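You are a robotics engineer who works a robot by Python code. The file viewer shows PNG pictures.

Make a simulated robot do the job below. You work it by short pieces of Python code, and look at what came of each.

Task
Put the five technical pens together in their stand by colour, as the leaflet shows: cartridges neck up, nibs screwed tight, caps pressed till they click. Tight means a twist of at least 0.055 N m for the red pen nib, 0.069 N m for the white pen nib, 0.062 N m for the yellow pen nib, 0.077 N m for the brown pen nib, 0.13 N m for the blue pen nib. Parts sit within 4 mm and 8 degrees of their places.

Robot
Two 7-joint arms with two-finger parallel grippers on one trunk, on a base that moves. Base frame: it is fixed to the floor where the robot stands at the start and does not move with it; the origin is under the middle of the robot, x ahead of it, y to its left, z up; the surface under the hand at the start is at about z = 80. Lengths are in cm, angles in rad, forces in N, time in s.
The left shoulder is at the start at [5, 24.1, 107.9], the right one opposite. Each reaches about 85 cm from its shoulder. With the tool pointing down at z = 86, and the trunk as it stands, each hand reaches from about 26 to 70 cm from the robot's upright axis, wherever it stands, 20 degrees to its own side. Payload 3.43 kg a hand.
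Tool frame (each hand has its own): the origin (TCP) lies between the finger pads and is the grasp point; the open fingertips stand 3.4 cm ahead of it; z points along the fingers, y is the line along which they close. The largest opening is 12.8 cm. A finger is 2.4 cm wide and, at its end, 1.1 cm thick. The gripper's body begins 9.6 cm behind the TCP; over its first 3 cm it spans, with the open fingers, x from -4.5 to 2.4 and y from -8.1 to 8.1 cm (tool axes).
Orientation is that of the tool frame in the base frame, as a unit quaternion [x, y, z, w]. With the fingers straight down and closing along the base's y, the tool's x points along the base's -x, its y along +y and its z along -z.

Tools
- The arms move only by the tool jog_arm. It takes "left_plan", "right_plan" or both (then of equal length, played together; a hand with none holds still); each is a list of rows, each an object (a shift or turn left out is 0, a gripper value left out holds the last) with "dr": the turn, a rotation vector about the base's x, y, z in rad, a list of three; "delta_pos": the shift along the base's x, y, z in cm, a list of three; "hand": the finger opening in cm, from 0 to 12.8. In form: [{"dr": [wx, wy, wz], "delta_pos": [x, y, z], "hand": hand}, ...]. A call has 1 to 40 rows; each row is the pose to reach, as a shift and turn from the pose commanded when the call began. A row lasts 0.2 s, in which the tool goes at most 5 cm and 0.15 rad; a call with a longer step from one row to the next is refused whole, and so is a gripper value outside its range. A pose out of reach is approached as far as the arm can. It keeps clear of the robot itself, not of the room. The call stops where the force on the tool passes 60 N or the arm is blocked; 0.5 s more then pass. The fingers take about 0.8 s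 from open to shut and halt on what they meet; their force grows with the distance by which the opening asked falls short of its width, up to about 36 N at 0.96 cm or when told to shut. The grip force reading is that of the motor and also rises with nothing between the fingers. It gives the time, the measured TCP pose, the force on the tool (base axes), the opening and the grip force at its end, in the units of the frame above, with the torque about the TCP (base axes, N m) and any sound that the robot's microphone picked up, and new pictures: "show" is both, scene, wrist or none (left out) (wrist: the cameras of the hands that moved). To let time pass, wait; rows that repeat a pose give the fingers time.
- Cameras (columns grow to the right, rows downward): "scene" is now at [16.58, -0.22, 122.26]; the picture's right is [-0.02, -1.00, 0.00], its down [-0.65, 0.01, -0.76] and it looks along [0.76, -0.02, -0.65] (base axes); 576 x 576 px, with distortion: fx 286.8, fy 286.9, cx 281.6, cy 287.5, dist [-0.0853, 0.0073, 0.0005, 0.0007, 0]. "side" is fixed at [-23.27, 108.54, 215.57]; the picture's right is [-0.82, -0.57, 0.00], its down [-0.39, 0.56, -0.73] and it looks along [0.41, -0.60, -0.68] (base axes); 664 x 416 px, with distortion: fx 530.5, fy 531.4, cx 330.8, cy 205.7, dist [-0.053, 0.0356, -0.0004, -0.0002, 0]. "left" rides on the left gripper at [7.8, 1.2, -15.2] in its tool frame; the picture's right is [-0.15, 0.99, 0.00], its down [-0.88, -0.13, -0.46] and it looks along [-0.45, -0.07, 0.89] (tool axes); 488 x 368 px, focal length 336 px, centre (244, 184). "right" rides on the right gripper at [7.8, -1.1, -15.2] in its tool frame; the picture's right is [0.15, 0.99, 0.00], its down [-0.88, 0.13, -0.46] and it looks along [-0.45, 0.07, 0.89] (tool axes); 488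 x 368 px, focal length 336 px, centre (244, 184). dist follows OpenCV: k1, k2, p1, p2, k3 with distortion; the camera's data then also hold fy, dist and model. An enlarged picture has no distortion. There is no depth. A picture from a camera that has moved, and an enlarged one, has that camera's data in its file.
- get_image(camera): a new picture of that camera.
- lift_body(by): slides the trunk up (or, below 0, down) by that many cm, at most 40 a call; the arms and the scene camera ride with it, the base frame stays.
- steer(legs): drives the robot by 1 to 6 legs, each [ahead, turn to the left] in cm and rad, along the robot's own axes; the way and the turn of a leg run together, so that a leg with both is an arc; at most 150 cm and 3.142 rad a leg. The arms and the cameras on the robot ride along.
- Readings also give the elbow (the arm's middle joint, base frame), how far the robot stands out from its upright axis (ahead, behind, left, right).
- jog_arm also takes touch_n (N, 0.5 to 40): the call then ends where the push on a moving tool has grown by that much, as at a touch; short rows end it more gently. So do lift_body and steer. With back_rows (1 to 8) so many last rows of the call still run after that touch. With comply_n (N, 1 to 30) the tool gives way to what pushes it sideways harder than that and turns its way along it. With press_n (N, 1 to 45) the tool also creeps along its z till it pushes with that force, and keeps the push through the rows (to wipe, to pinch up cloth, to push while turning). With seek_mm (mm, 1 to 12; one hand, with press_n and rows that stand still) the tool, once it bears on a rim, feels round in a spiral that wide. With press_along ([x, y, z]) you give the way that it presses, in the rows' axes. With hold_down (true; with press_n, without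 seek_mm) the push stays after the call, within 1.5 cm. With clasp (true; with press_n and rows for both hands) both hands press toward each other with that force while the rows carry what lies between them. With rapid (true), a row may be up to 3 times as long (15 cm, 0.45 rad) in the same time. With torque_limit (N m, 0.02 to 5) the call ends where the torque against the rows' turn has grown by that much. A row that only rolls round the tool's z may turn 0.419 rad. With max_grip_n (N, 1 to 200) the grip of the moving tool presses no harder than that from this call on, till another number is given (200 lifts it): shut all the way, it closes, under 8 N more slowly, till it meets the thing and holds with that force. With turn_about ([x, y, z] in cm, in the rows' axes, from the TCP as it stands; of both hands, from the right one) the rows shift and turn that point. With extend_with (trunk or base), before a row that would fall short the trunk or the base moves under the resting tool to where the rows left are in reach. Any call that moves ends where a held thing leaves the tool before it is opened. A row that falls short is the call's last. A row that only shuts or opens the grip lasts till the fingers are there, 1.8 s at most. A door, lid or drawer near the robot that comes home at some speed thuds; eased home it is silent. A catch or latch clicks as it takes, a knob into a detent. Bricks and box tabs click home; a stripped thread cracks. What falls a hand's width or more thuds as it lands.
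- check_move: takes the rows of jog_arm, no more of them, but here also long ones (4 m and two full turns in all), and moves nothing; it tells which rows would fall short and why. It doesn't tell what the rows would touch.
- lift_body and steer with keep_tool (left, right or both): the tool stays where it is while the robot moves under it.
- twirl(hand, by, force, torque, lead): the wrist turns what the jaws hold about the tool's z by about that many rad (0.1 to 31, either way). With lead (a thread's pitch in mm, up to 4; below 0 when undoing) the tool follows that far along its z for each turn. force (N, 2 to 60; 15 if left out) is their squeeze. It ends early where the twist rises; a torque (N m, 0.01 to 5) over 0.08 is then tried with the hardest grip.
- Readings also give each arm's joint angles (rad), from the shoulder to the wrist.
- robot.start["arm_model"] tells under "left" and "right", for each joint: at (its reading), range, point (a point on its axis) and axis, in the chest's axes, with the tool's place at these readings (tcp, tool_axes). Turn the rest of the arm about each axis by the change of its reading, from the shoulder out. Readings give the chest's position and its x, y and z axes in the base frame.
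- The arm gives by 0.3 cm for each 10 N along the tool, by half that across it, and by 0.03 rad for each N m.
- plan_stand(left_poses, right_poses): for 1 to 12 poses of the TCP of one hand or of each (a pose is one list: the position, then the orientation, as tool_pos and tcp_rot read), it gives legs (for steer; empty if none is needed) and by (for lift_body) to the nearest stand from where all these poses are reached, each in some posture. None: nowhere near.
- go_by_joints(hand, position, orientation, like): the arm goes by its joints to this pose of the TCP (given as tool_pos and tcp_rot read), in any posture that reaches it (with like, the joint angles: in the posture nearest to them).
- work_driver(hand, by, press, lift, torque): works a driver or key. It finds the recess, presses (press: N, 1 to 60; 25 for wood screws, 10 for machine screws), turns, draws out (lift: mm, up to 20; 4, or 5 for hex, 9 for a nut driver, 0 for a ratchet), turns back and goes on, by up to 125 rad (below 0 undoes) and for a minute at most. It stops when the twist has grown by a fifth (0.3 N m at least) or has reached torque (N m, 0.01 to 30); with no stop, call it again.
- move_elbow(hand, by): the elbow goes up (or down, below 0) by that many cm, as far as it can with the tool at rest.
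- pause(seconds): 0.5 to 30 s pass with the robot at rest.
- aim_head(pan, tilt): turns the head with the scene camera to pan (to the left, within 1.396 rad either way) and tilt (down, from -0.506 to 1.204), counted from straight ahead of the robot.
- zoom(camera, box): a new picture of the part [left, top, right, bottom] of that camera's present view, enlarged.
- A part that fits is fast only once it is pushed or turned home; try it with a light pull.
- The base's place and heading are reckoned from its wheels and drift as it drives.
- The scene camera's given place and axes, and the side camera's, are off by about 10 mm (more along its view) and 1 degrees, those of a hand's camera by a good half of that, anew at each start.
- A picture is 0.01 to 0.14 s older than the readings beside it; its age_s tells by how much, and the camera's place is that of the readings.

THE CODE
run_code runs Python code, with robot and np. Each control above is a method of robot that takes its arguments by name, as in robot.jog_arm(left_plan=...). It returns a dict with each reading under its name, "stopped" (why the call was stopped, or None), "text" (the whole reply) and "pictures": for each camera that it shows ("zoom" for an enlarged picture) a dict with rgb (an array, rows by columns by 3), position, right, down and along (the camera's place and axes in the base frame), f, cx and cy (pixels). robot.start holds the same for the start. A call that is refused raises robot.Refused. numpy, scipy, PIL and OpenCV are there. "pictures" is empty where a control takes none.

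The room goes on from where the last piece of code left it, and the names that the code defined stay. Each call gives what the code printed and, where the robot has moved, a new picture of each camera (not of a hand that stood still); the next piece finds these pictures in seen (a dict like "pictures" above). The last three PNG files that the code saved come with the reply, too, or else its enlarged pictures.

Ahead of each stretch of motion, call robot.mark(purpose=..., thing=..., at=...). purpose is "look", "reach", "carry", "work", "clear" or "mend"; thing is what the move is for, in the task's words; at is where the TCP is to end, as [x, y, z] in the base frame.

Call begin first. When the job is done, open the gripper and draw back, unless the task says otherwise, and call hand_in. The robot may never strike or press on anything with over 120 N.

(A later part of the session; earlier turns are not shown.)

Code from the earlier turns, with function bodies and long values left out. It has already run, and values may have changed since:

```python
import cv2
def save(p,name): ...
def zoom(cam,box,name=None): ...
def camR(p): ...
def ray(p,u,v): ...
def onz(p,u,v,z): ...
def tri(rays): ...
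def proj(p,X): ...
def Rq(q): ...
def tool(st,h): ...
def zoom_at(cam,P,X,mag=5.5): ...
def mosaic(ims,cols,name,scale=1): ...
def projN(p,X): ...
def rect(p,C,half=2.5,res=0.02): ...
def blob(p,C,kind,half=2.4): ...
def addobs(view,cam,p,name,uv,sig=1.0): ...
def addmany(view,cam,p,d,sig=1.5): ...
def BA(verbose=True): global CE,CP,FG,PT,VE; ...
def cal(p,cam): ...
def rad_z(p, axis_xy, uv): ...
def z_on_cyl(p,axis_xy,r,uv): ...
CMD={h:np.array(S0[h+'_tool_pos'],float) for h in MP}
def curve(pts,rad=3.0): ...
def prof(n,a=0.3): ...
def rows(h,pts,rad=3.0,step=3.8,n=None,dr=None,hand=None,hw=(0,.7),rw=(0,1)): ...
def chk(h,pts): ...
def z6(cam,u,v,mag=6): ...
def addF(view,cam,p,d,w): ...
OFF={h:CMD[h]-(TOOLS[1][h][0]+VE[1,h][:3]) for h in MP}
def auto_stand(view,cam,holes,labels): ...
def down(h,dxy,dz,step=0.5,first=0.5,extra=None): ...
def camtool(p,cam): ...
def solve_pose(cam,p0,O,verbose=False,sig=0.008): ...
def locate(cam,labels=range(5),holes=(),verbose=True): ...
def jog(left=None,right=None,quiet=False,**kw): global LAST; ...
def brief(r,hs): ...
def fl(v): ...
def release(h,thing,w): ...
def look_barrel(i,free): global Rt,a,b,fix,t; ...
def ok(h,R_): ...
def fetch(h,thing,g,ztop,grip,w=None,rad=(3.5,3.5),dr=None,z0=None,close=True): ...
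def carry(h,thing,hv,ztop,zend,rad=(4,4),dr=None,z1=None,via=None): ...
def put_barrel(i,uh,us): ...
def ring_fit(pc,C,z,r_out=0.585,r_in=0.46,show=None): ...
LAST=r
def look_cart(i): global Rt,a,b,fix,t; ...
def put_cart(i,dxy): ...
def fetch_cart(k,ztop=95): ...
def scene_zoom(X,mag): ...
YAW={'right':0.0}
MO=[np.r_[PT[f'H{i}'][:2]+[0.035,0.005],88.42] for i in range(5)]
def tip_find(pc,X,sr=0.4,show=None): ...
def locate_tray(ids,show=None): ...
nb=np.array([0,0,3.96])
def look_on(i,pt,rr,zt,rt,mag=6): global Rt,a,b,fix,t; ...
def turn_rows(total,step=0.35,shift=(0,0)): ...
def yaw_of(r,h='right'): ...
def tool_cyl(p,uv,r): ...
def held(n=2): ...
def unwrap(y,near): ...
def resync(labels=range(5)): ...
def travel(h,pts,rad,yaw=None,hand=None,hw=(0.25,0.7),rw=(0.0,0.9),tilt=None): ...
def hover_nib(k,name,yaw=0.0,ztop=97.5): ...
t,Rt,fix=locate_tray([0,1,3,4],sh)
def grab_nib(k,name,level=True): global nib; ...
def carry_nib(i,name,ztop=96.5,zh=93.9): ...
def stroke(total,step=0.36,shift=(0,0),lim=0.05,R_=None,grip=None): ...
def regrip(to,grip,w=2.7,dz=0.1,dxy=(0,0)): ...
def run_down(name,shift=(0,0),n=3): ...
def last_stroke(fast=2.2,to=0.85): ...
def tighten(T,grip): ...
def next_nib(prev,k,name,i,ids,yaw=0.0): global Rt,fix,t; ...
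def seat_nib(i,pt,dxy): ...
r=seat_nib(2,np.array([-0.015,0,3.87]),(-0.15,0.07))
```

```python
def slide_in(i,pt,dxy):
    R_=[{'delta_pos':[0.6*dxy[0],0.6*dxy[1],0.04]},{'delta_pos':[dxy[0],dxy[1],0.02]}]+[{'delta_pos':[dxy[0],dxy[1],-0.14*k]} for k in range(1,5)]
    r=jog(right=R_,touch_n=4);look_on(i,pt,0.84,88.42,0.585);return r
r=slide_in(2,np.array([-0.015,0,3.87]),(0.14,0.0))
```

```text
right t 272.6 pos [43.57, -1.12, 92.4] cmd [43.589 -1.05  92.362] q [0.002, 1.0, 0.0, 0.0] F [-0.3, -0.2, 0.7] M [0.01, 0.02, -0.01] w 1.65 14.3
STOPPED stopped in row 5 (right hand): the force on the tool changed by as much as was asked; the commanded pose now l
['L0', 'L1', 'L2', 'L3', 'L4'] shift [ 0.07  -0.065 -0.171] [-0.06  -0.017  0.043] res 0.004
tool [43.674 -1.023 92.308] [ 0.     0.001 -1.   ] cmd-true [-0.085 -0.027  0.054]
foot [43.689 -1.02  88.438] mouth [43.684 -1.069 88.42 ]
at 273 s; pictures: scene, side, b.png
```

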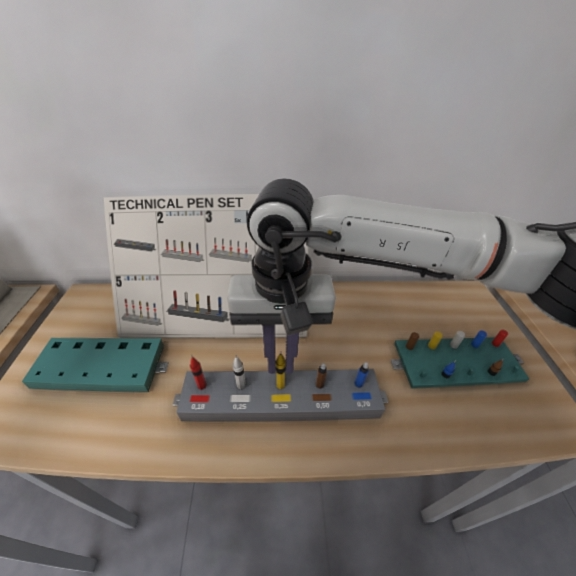

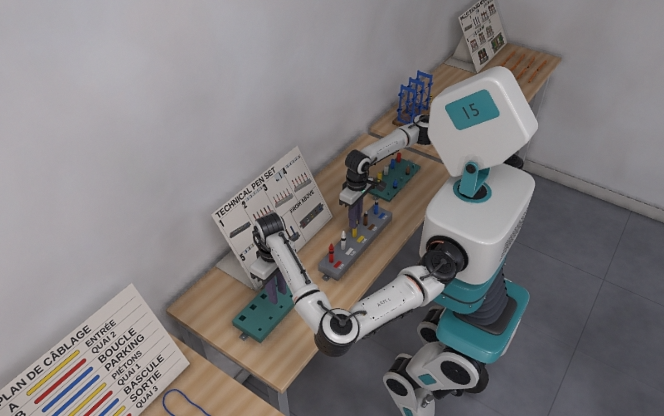

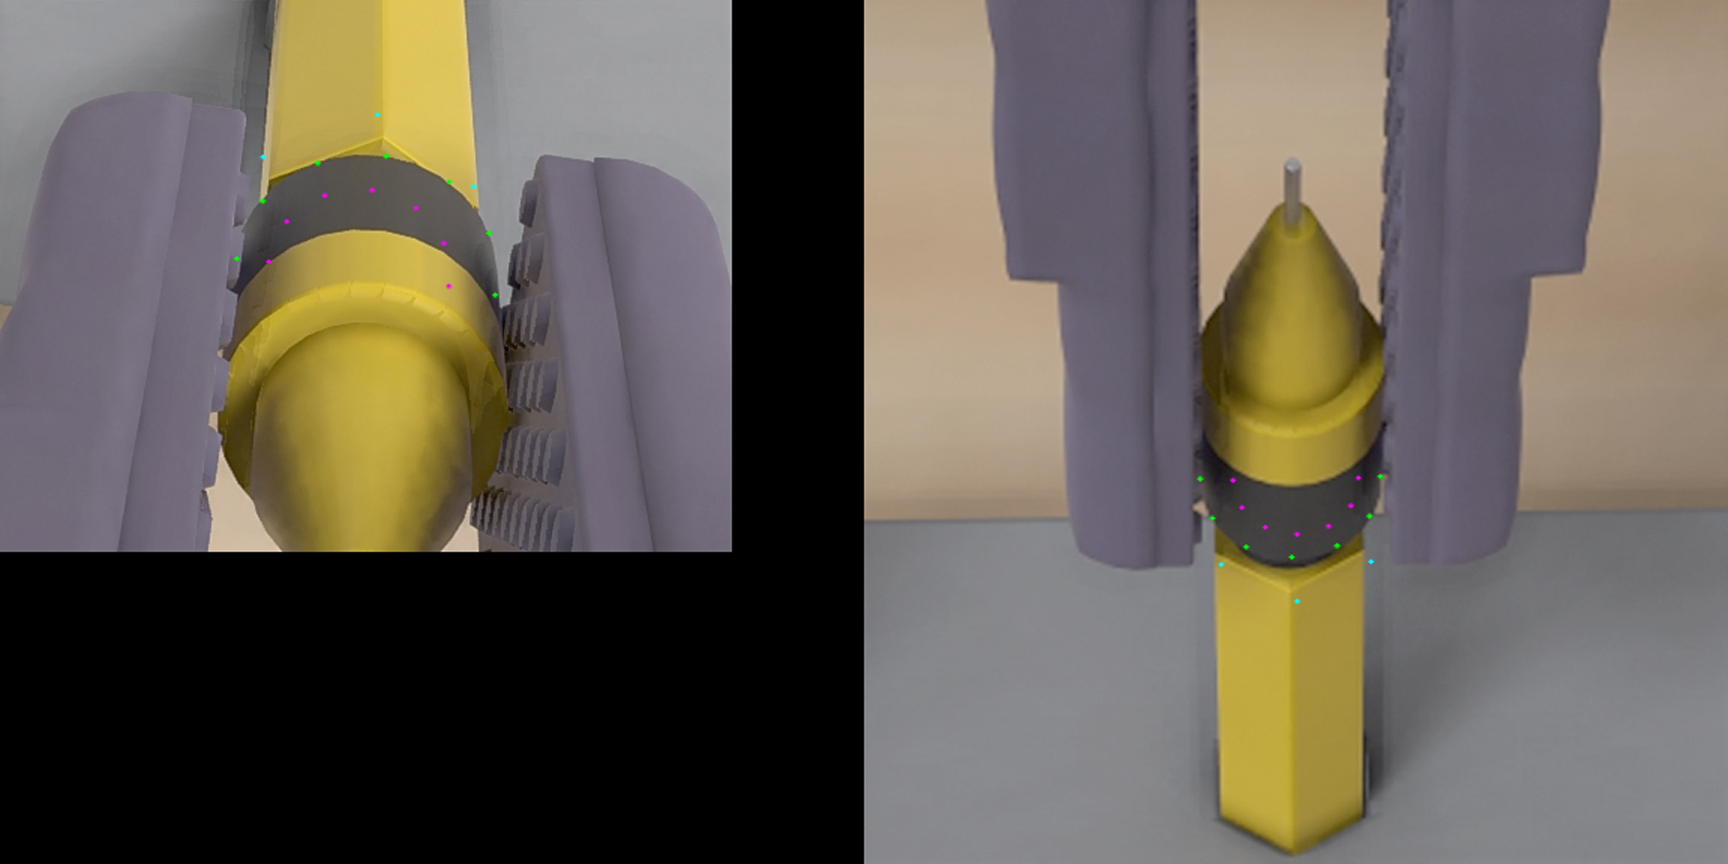

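```python
robot.mark(purpose='mend',thing='yellow pen nib',at=fl(CMD['right']-[0,0,0.3]))
r=jog(right=[{'delta_pos':[0,-0.02,0.15]},{'delta_pos':[0,-0.04,0.28]}])
look_on(2,np.array([-0.015,0,3.87]),0.84,88.42,0.585)
```

```text
right t 273.1 pos [43.57, -1.14, 92.51] cmd [43.589 -1.09  92.642] q [0.002, 1.0, 0.0, 0.0] F [0.7, -0.1, -0.5] M [0.02, 0.0, 0.0] w 1.65 13.8
['L0', 'L1', 'L2', 'L3', 'L4'] shift [ 0.001  0.043 -0.07 ] [-0.141 -0.002 -0.009] res 0.005
tool [43.64  -1.075 92.455] [ 0.002  0.002 -1.   ] cmd-true [-0.051 -0.014  0.186]
foot [43.661 -1.068 88.585] mouth [43.684 -1.069 88.42 ]
at 273 s; pictures: scene, side, b.png
```

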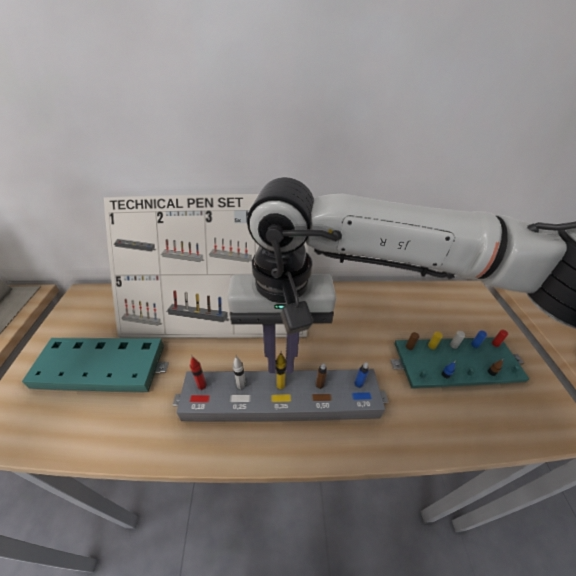

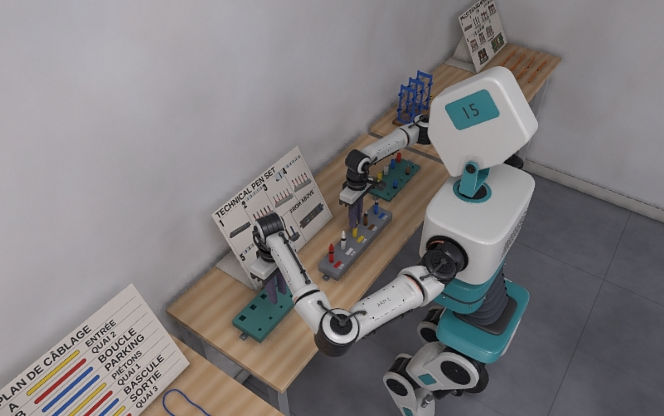

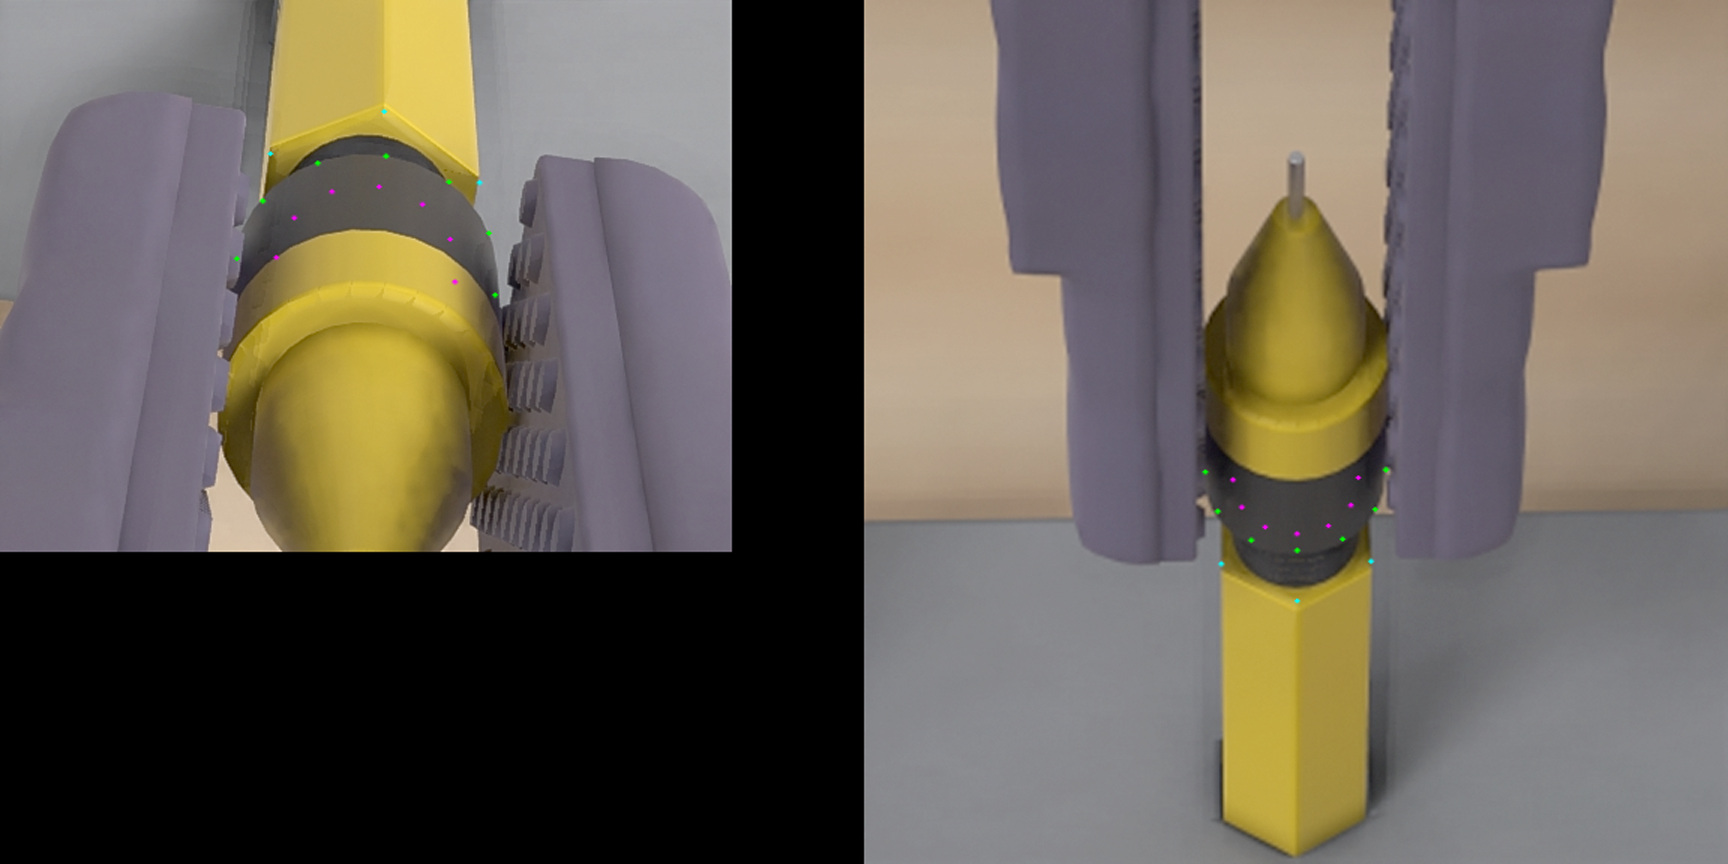

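```python
robot.mark(purpose='carry',thing='yellow pen nib',at=fl(CMD['right']-[0,0,0.6]))
r=jog(right=[{'delta_pos':[0,0,-0.13*k]} for k in range(1,7)],touch_n=4)
look_on(2,np.array([-0.015,0,3.87]),0.84,88.42,0.585)
```

```text
right t 275.2 pos [43.71, -1.07, 92.05] cmd [43.589 -1.09  92.05 ] q [0.002, 1.0, 0.0, 0.0] F [0.1, 0.3, 0.5] M [-0.02, 0.02, 0.01] w 1.65 14.3
STOPPED stopped in row 6 (right hand): the force on the tool changed by as much as was asked; the commanded pose now l
['L0', 'L1', 'L2', 'L3', 'L4'] shift [ 0.097 -0.03  -0.039] [ 0.13  -0.016  0.138] res 0.017
tool [43.7   -1.14  91.931] [ 0.001  0.005 -1.   ] cmd-true [-0.111  0.05   0.119]
foot [43.72  -1.122 88.061] mouth [43.684 -1.069 88.42 ]
at 275 s; pictures: scene, right, side, b.png
```

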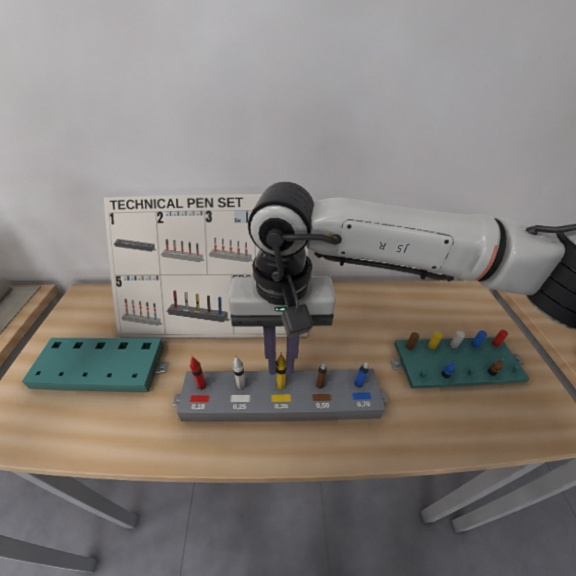

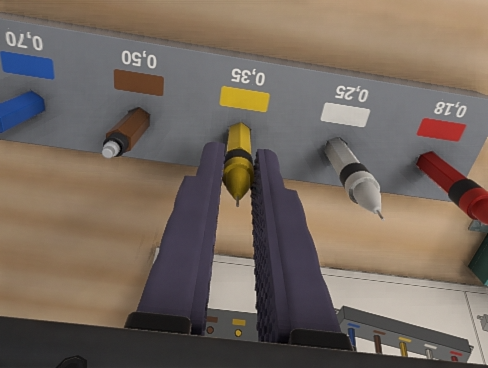

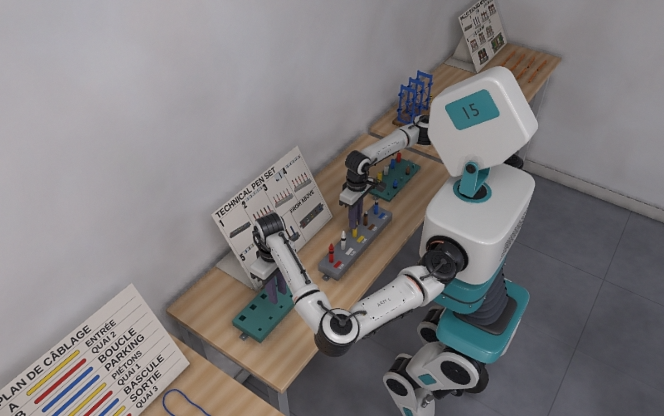

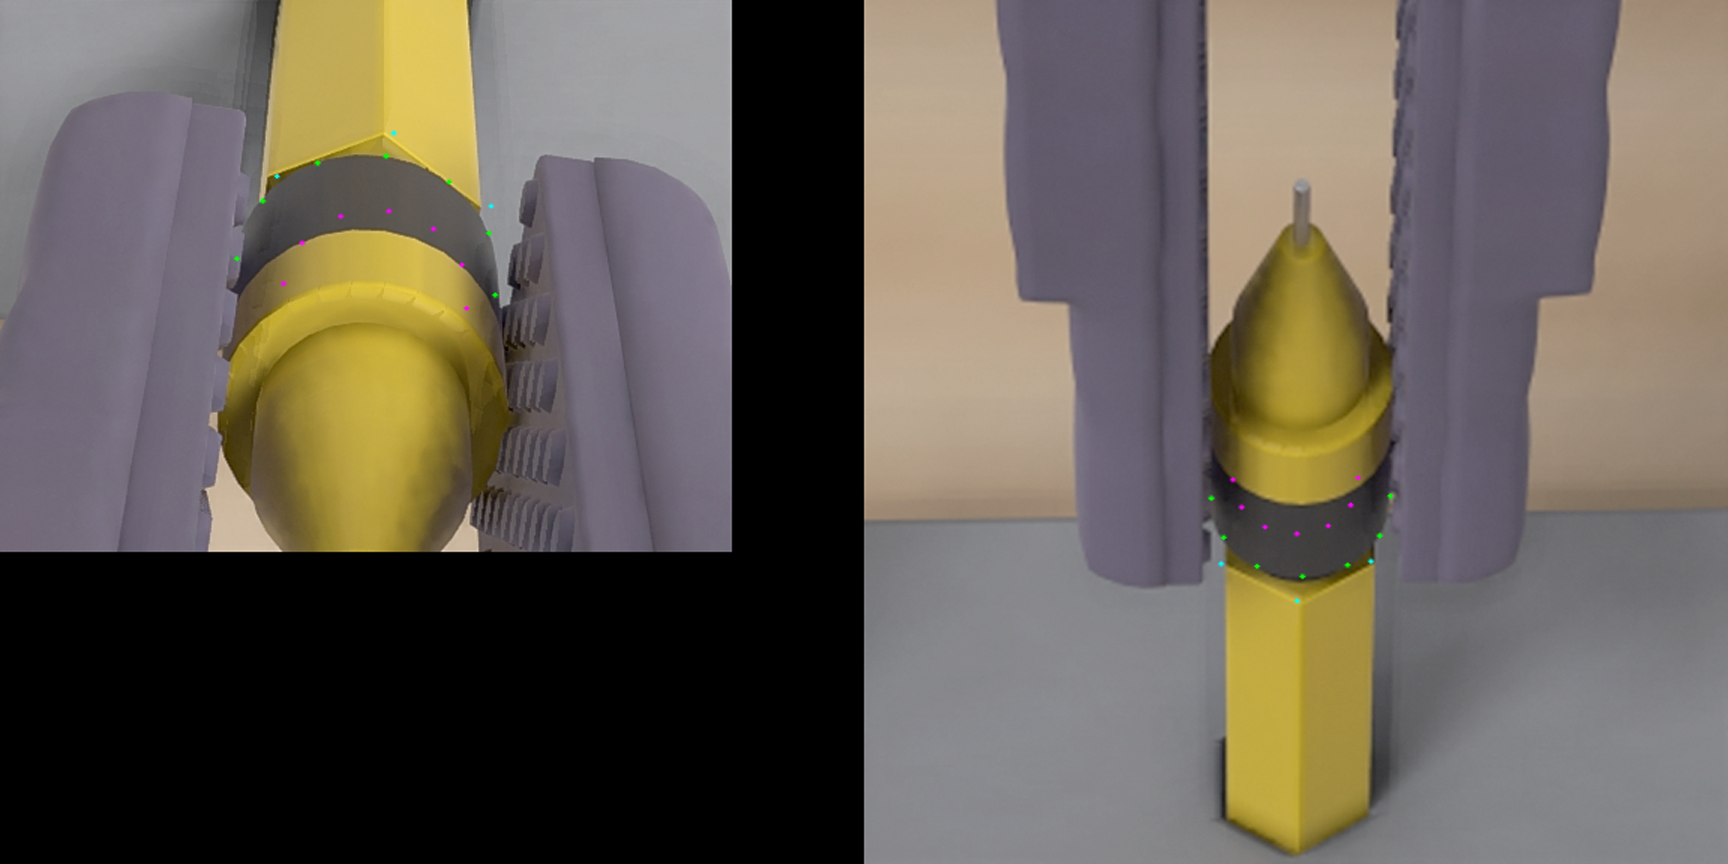

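```python
r=run_down('yellow',(-0.01,0.03))
if not r['stopped']: r=last_stroke(2.0)
if r['stopped']:
    r=tighten(0.088,17);q=held(1)
save(z6('right',240,150,6),'b.png')
```

```text
right t 278.7 pos [43.55, -1.14, 91.93] cmd [43.55 -1.14 91.93] q [0.744, -0.668, -0.001, -0.001] F [-0.2, 0.3, 3.0] M [0.03, -0.02, 0.0] w 1.65 13.8
   turned 4.6
right t 283.9 pos [43.77, -1.26, 91.9] cmd [43.579 -1.06  92.03 ] q [-0.411, 0.912, 0.003, 0.002] F [0.3, 0.4, -0.2] M [-0.02, 0.01, 0.03] w 1.67 7.8
right t 288.0 pos [43.64, -1.24, 91.82] cmd [43.64 -1.24 91.82] q [0.745, -0.667, -0.001, -0.004] F [0.8, -0.2, 2.7] M [-0.03, 0.0, -0.02] w 1.68 8.0
   turned 5.45
right t 293.2 pos [43.65, -1.24, 91.87] cmd [43.579 -1.06  91.92 ] q [-0.411, 0.912, 0.002, 0.001] F [1.3, 0.1, -0.4] M [0.0, 0.0, 0.02] w 1.69 7.8
right t 297.2 pos [43.68, -1.1, 91.72] cmd [43.68 -1.1  91.72] q [0.744, -0.668, -0.001, -0.002] F [0.1, 0.3, 3.3] M [0.03, 0.03, 0.04] w 1.69 7.3
   turned 5.45
right t 302.6 pos [43.61, -1.04, 91.61] cmd [43.579 -1.06  91.82 ] q [-0.412, 0.911, 0.001, 0.002] F [0.1, -0.2, 0.8] M [0.02, 0.01, -0.02] w 1.69 6.8
right t 306.2 pos [43.54, -1.02, 91.53] cmd [43.54 -1.02 91.53] q [0.919, 0.394, 0.0, 0.003] F [-0.2, 0.1, 0.0] M [0.01, -0.02, -0.01] w 1.69 6.9
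STOPPED stopped in row 16 (right hand): the torque grew by the amount asked; the commanded pose is now the measured on
   turned 3.18
right t 308.6 pos [43.56, -1.03, 91.54] cmd [43.579 -1.06  91.53 ] q [0.95, 0.314, 0.001, 0.002] F [0.0, -0.2, -0.8] M [0.0, 0.02, 0.06] w 1.66 17.2
STOPPED stopped in row 9 (right hand): the torque grew by the amount asked; the commanded pose is now the measured one
before -0.01 turned 0.17159403969562081 yaw -2.5031470013439714
twist [0.06, 0.09] 0.075
at 309 s; pictures: scene, right, side, a.png, b.png
```

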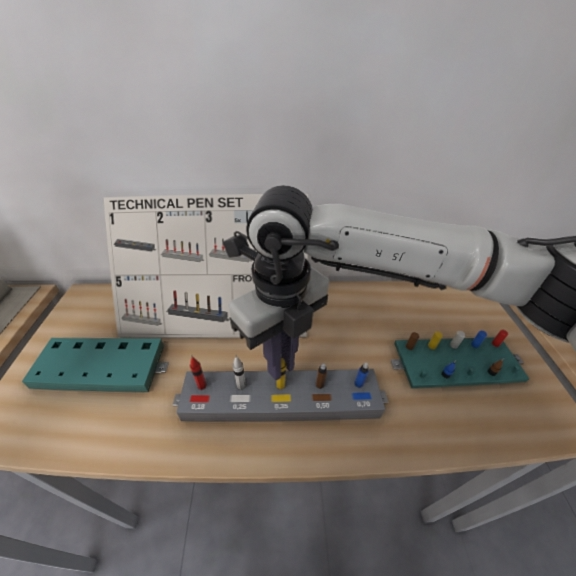

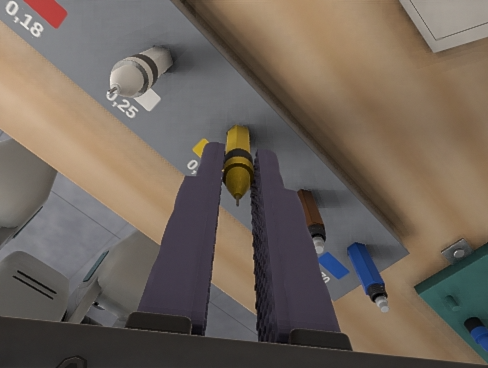

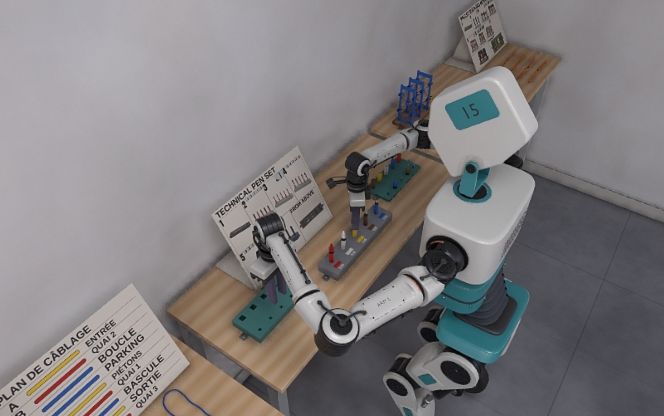

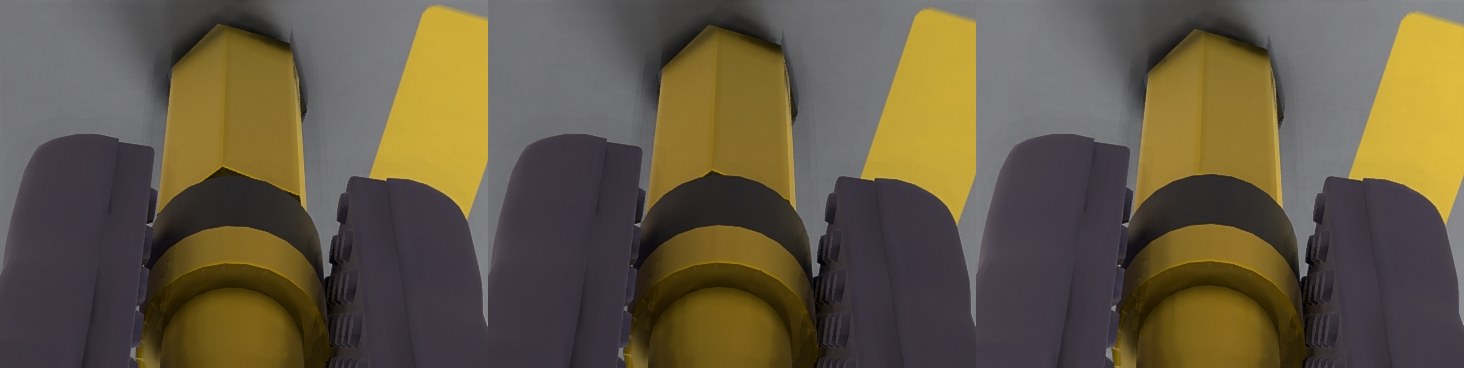

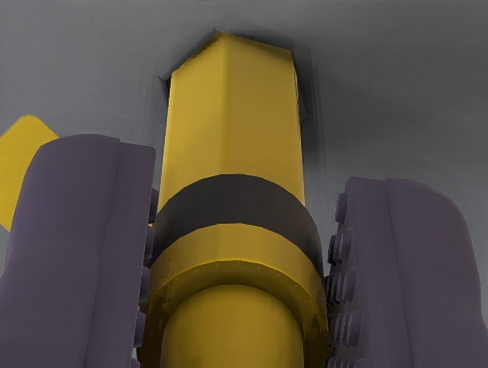

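```python
def next_nib(prev,k,name,i,ids,yaw=0.0):
    global t,Rt,fix
    resync();release('right',prev+' pen nib',3.4)
    hover_nib(k,name,yaw,98.5)
    sh=[];t,Rt,fix=locate_tray(ids,sh);print('tool',t,Rt[:,2],'cmd-true',CMD['right']-t)
    assert np.linalg.norm(t[:2]-PT[f'N{k}'][:2])<0.5
    OFF['right']=CMD['right']-t+[-0.12,-0.02,0]
    mosaic([cv2.resize(s,(360,360)) for s in sh]+[scene_zoom(np.r_[MO[i-1][:2],89],10)['rgb'][100:460,108:468]],3,'c.png')
    grab_nib(k,name);carry_nib(i,name,zh=93.7)
    look_on(i,np.array([0,0,3.87]),0.84,88.42,0.585)
next_nib('yellow',3,'brown',3,[1,3],-0.15)
```

```text
[] shift [0. 0. 0.] [0. 0. 0.] res None
right t 314.4 pos [45.74, -43.69, 90.18] cmd [ 45.917 -43.596  90.2  ] q [0.077, 0.997, 0.004, -0.001] F [0.5, 0.1, 0.6] M [0.02, 0.0, 0.03] w 3.43 0.0
21 rows; yaw -0.1541471647247872 [1.384, 1.23, -1.374, 1.602, -1.625, 1.59, -2.623]
['N1', 'N3'] shift [-0.118  0.049 -0.044] [0.004 0.008 0.001] res 0.002
tool [ 45.673 -43.583  90.091] [-0.003  0.008 -1.   ] cmd-true [ 0.244 -0.013  0.109]
right t 317.0 pos [46.05, -43.66, 85.11] cmd [ 46.171 -43.609  85.109] q [0.076, 0.997, -0.001, 0.003] F [0.3, -0.5, 0.0] M [0.02, 0.0, -0.01] w 1.63 14.0
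tip in tool [ 0.063 -0.022 -0.88 ]
right t 321.0 pos [43.61, -7.97, 93.76] cmd [43.78  -8.122 93.809] q [0.003, 1.0, -0.004, 0.001] F [0.7, -0.3, -0.2] M [-0.01, 0.04, -0.01] w 1.62 14.0
['L1', 'L2', 'L3', 'L4'] shift [ 0.087 -0.023 -0.078] [-0.041 -0.017  0.038] res 0.001
tool [43.637 -8.027 93.797] [ 0.    -0.005 -1.   ] cmd-true [ 0.143 -0.095  0.012]
foot [43.639 -8.047 89.928] mouth [43.656 -8.089 88.42 ]
at 321 s; pictures: scene, right, side, c.png, a.png, b.png
```

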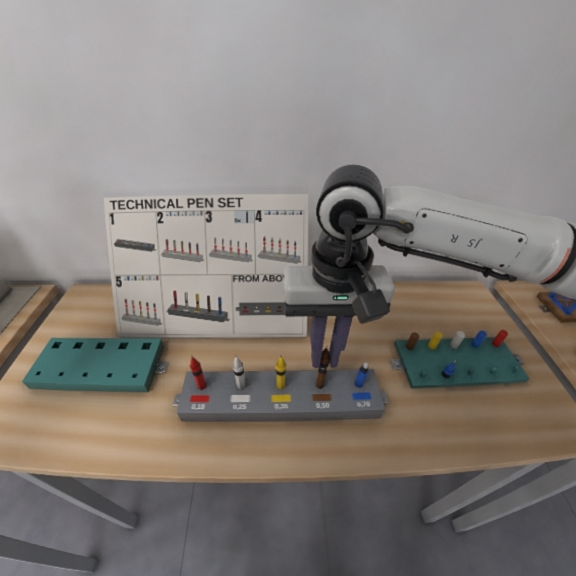

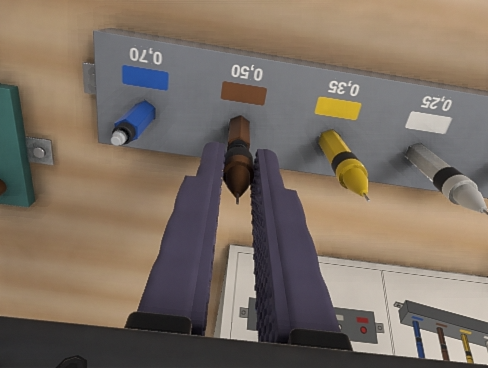

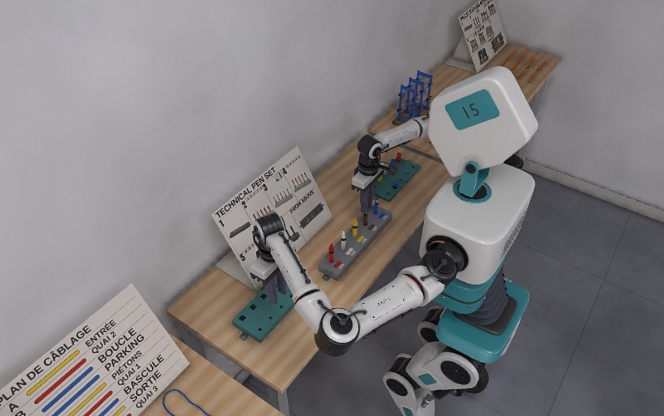

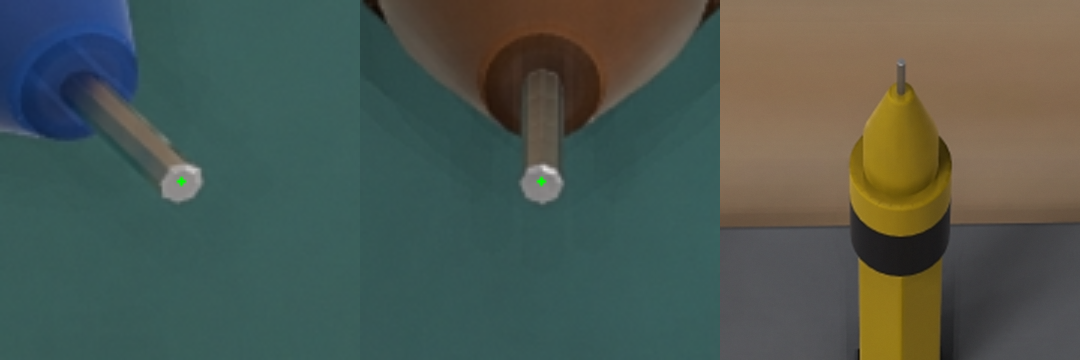

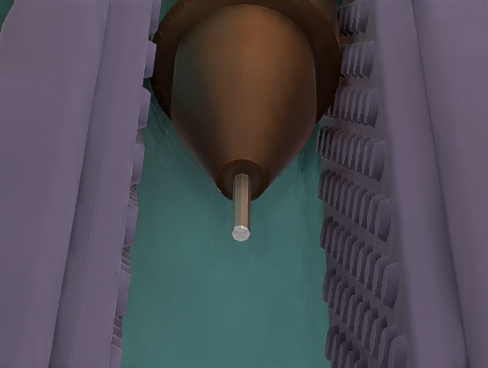

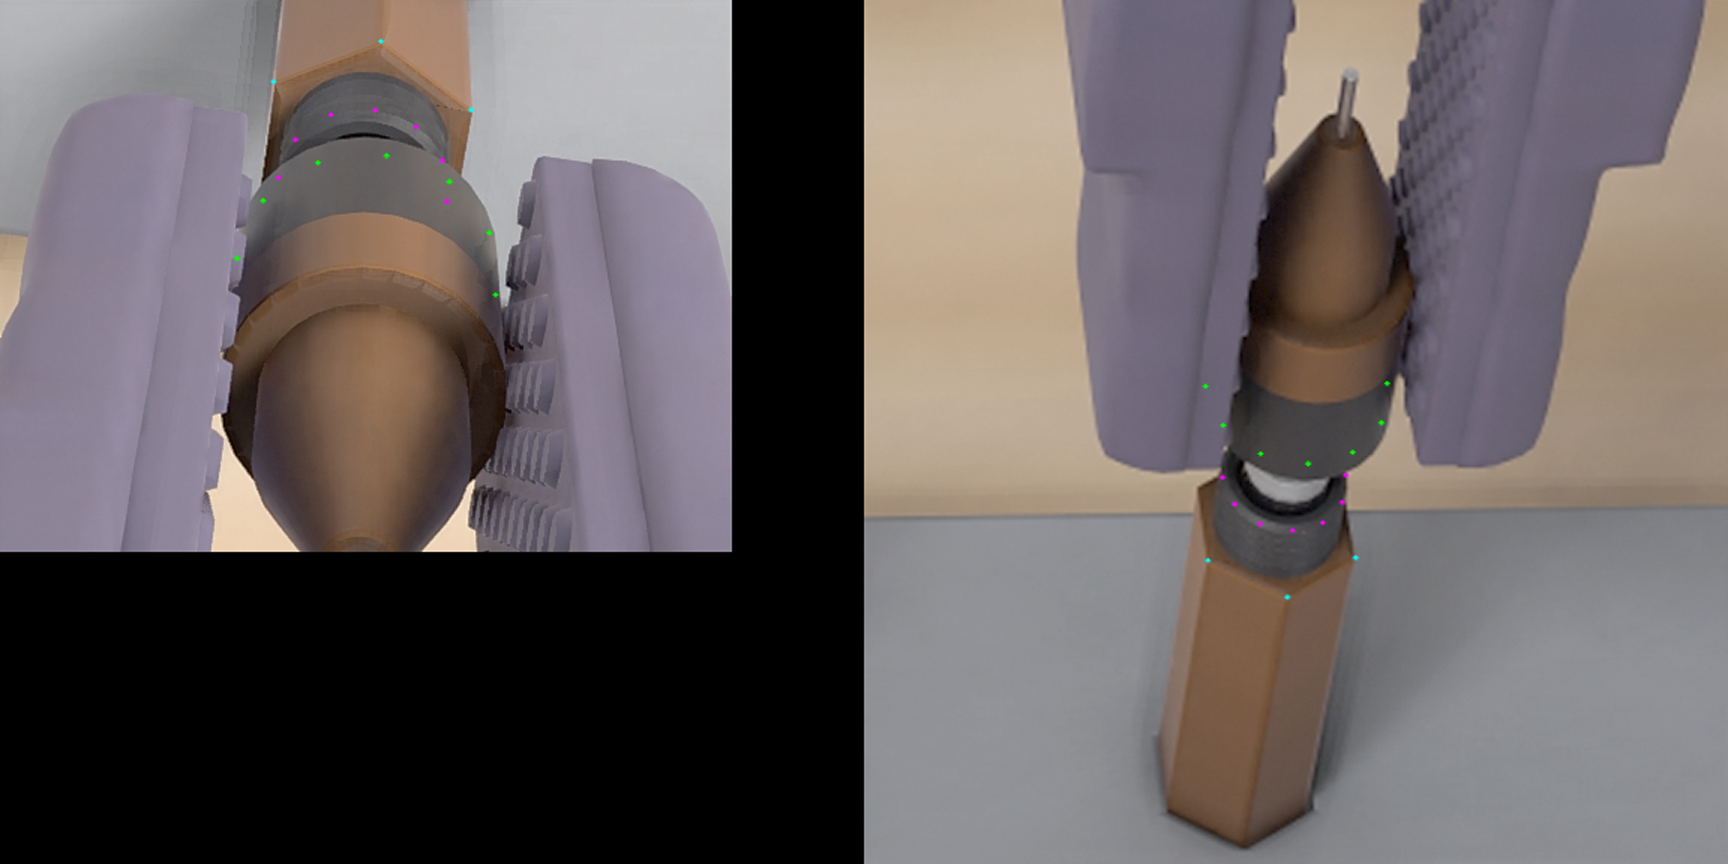

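```python
pt=np.array([0.08,0,3.95])
r=jog(right=down('right',(0.11,-0.045),(t+Rt@pt)[2]-88.7,step=0.3,first=0.5))
look_on(3,pt,0.84,88.42,0.585)
```

```text
right t 322.1 pos [43.8, -8.23, 92.67] cmd [43.89  -8.167 92.662] q [0.003, 1.0, -0.004, 0.001] F [-0.1, 0.8, 0.3] M [-0.02, -0.02, -0.01] w 1.62 13.6
['L1', 'L2', 'L3', 'L4'] shift [ 0.138 -0.017  0.074] [-0.041 -0.017 -0.015] res 0.002
tool [43.769 -8.146 92.691] [-0.001 -0.005 -1.   ] cmd-true [ 0.12  -0.021 -0.029]
foot [43.686 -8.167 88.741] mouth [43.656 -8.089 88.42 ]
at 322 s; pictures: scene, right, side, b.png
```

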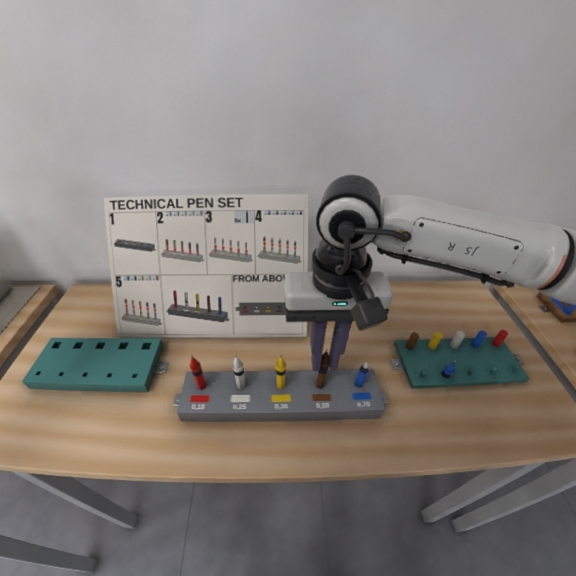

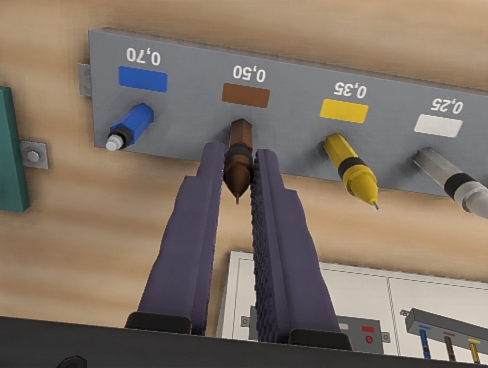

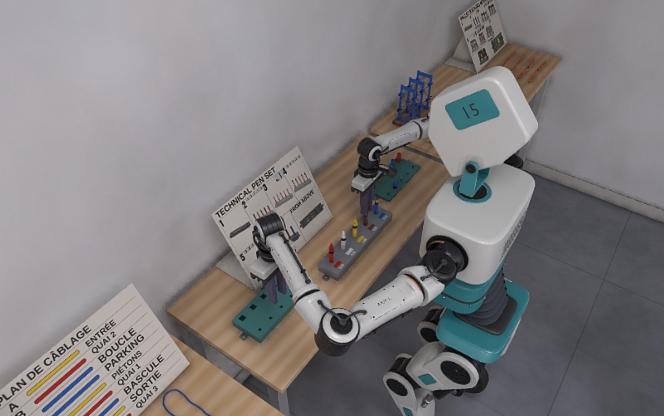

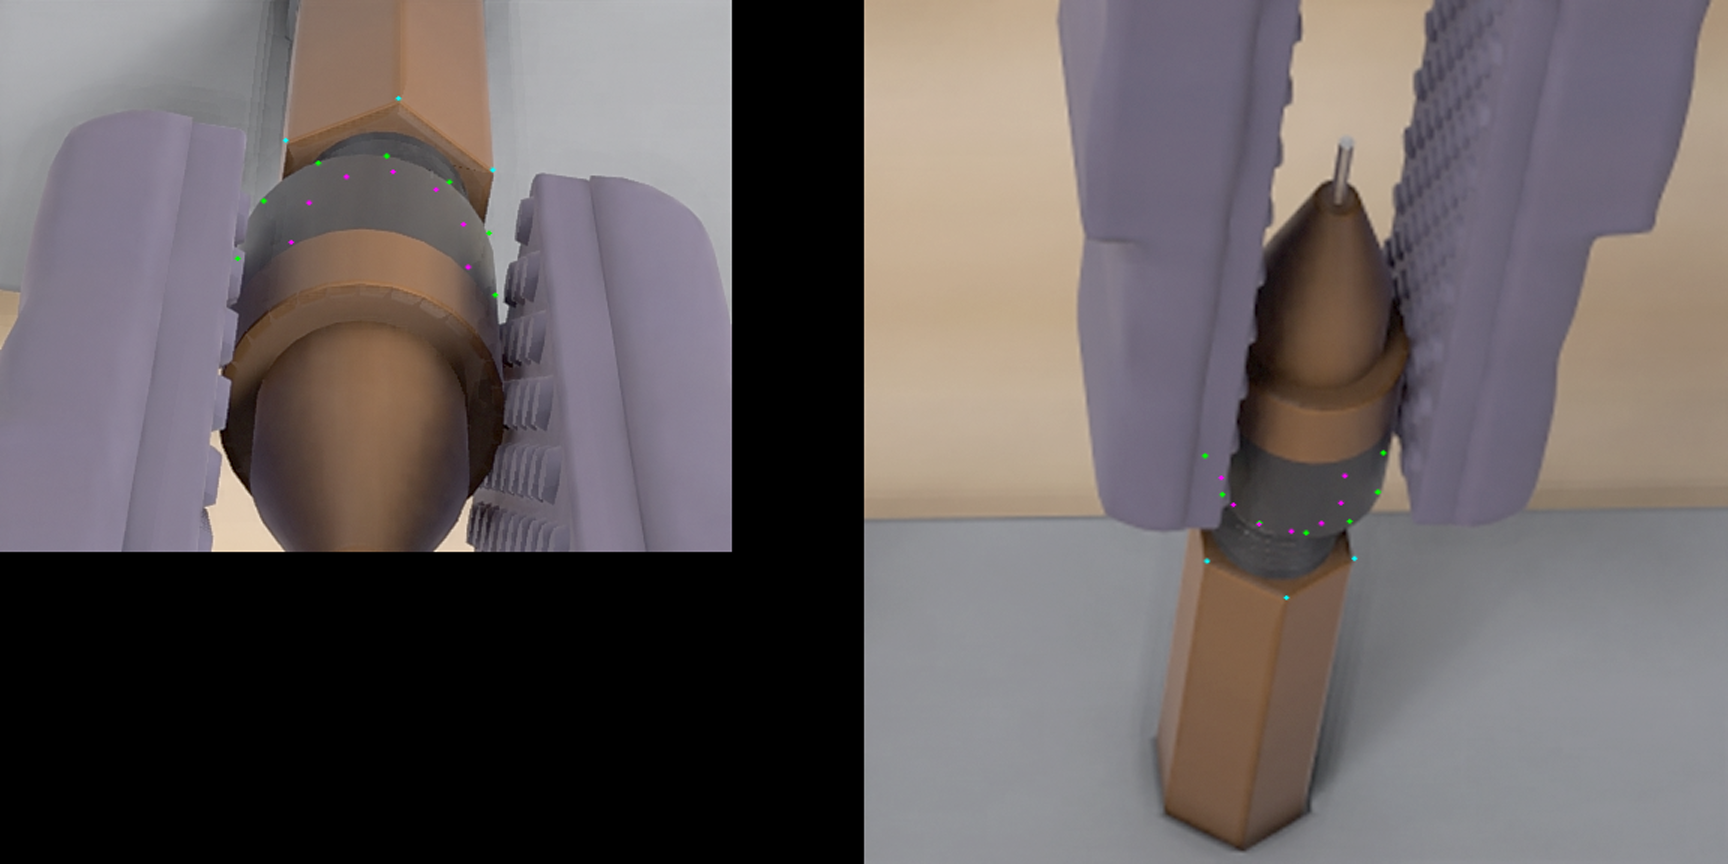

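```python
r=jog(right=[{'delta_pos':[0,0.07,-0.08]}]+[{'delta_pos':[0,0.07,-0.08-0.14*k]} for k in range(1,7)],touch_n=4)
look_on(3,pt,0.84,88.42,0.585)
```

```text
right t 323.5 pos [43.6, -8.09, 92.51] cmd [43.89  -8.097 92.51 ] q [0.003, 1.0, -0.004, 0.001] F [-0.8, 0.1, 1.3] M [-0.01, -0.01, -0.02] w 1.62 13.4
STOPPED stopped in row 4 (right hand): the force on the tool changed by as much as was asked; the commanded pose now l
['L1', 'L2', 'L3', 'L4'] shift [ 0.028  0.029 -0.009] [ 0.052 -0.005  0.038] res 0.005
tool [43.757 -8.104 92.494] [ 0.    -0.006 -1.   ] cmd-true [0.132 0.007 0.017]
foot [43.678 -8.128 88.544] mouth [43.656 -8.089 88.42 ]
at 324 s; pictures: scene, side, b.png
```

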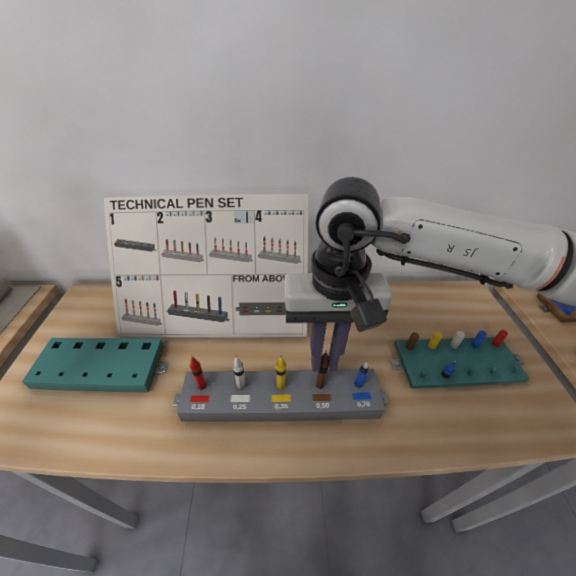

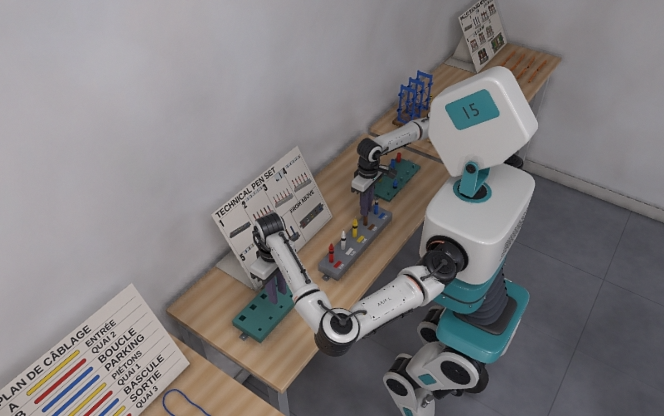

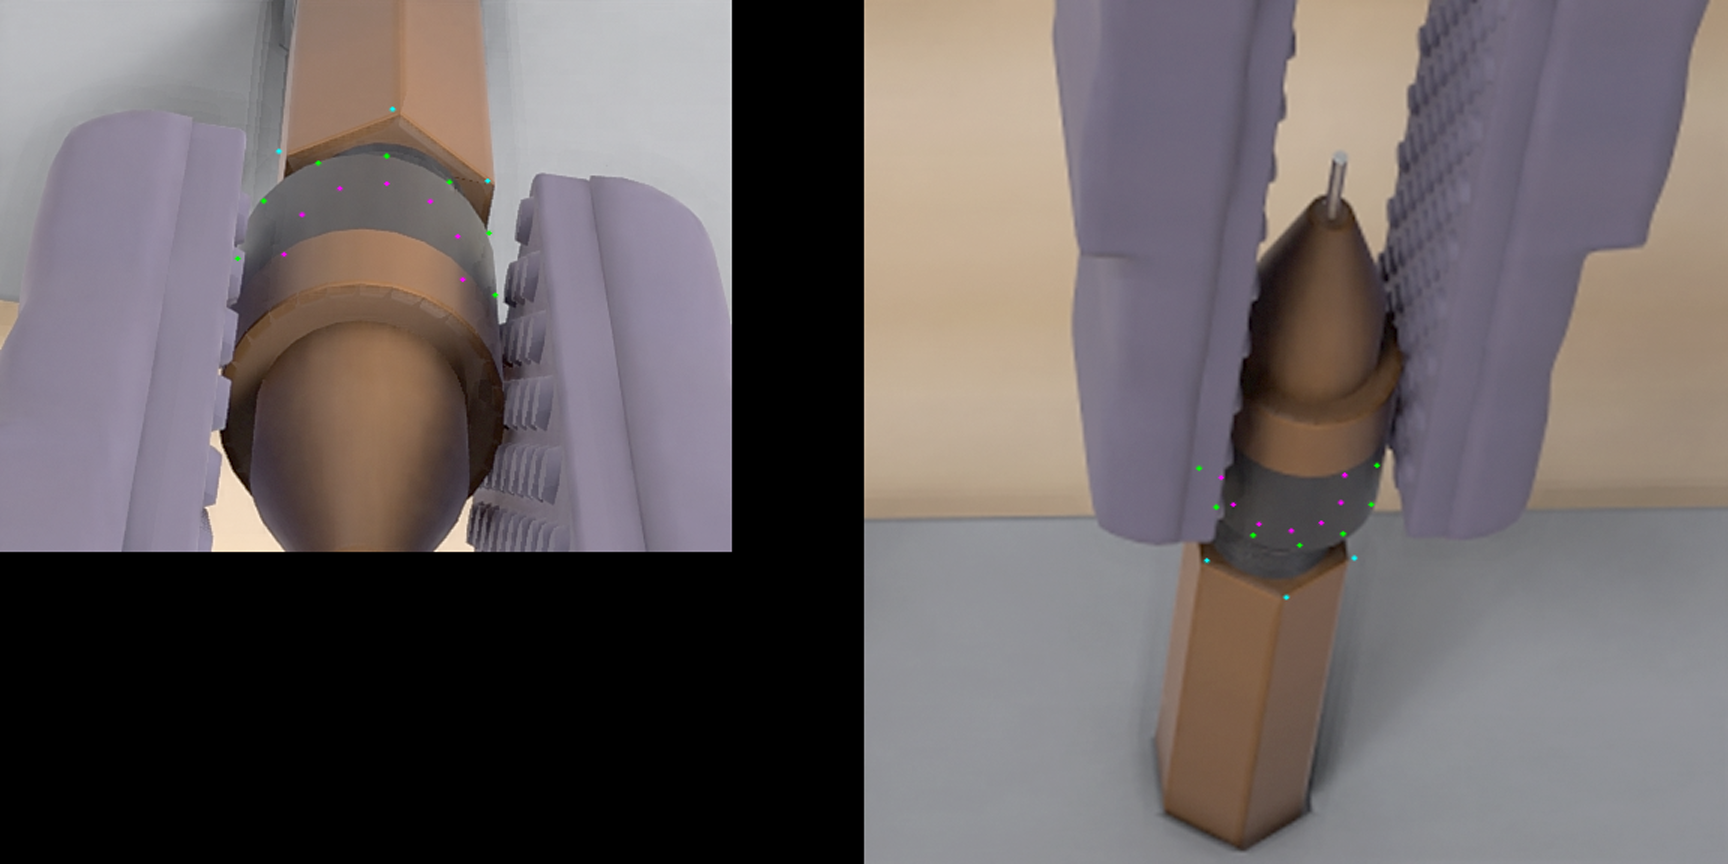

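```python
R_=[{'delta_pos':[0,0.05,0.15]},{'delta_pos':[0,0.05,0.15]}]+[{'delta_pos':[0,0.05,0.15-0.14*k]} for k in range(1,7)]
r=jog(right=R_,touch_n=4)
look_on(3,pt,0.84,88.42,0.585)
```

```text
right t 325.2 pos [43.79, -7.98, 92.55] cmd [43.89  -8.047 92.549] q [0.002, 1.0, -0.004, 0.001] F [-0.6, 0.6, 1.5] M [0.0, 0.03, 0.0] w 1.62 13.4
STOPPED stopped in row 6 (right hand): the force on the tool changed by as much as was asked; the commanded pose now l
['L1', 'L2', 'L3', 'L4'] shift [ 0.085 -0.04  -0.022] [-0.033 -0.013 -0.055] res 0.003
tool [43.829 -7.965 92.481] [ 0.001 -0.005 -1.   ] cmd-true [ 0.06  -0.082  0.068]
foot [43.755 -7.987 88.531] mouth [43.656 -8.089 88.42 ]
at 325 s; pictures: scene, side, b.png
```

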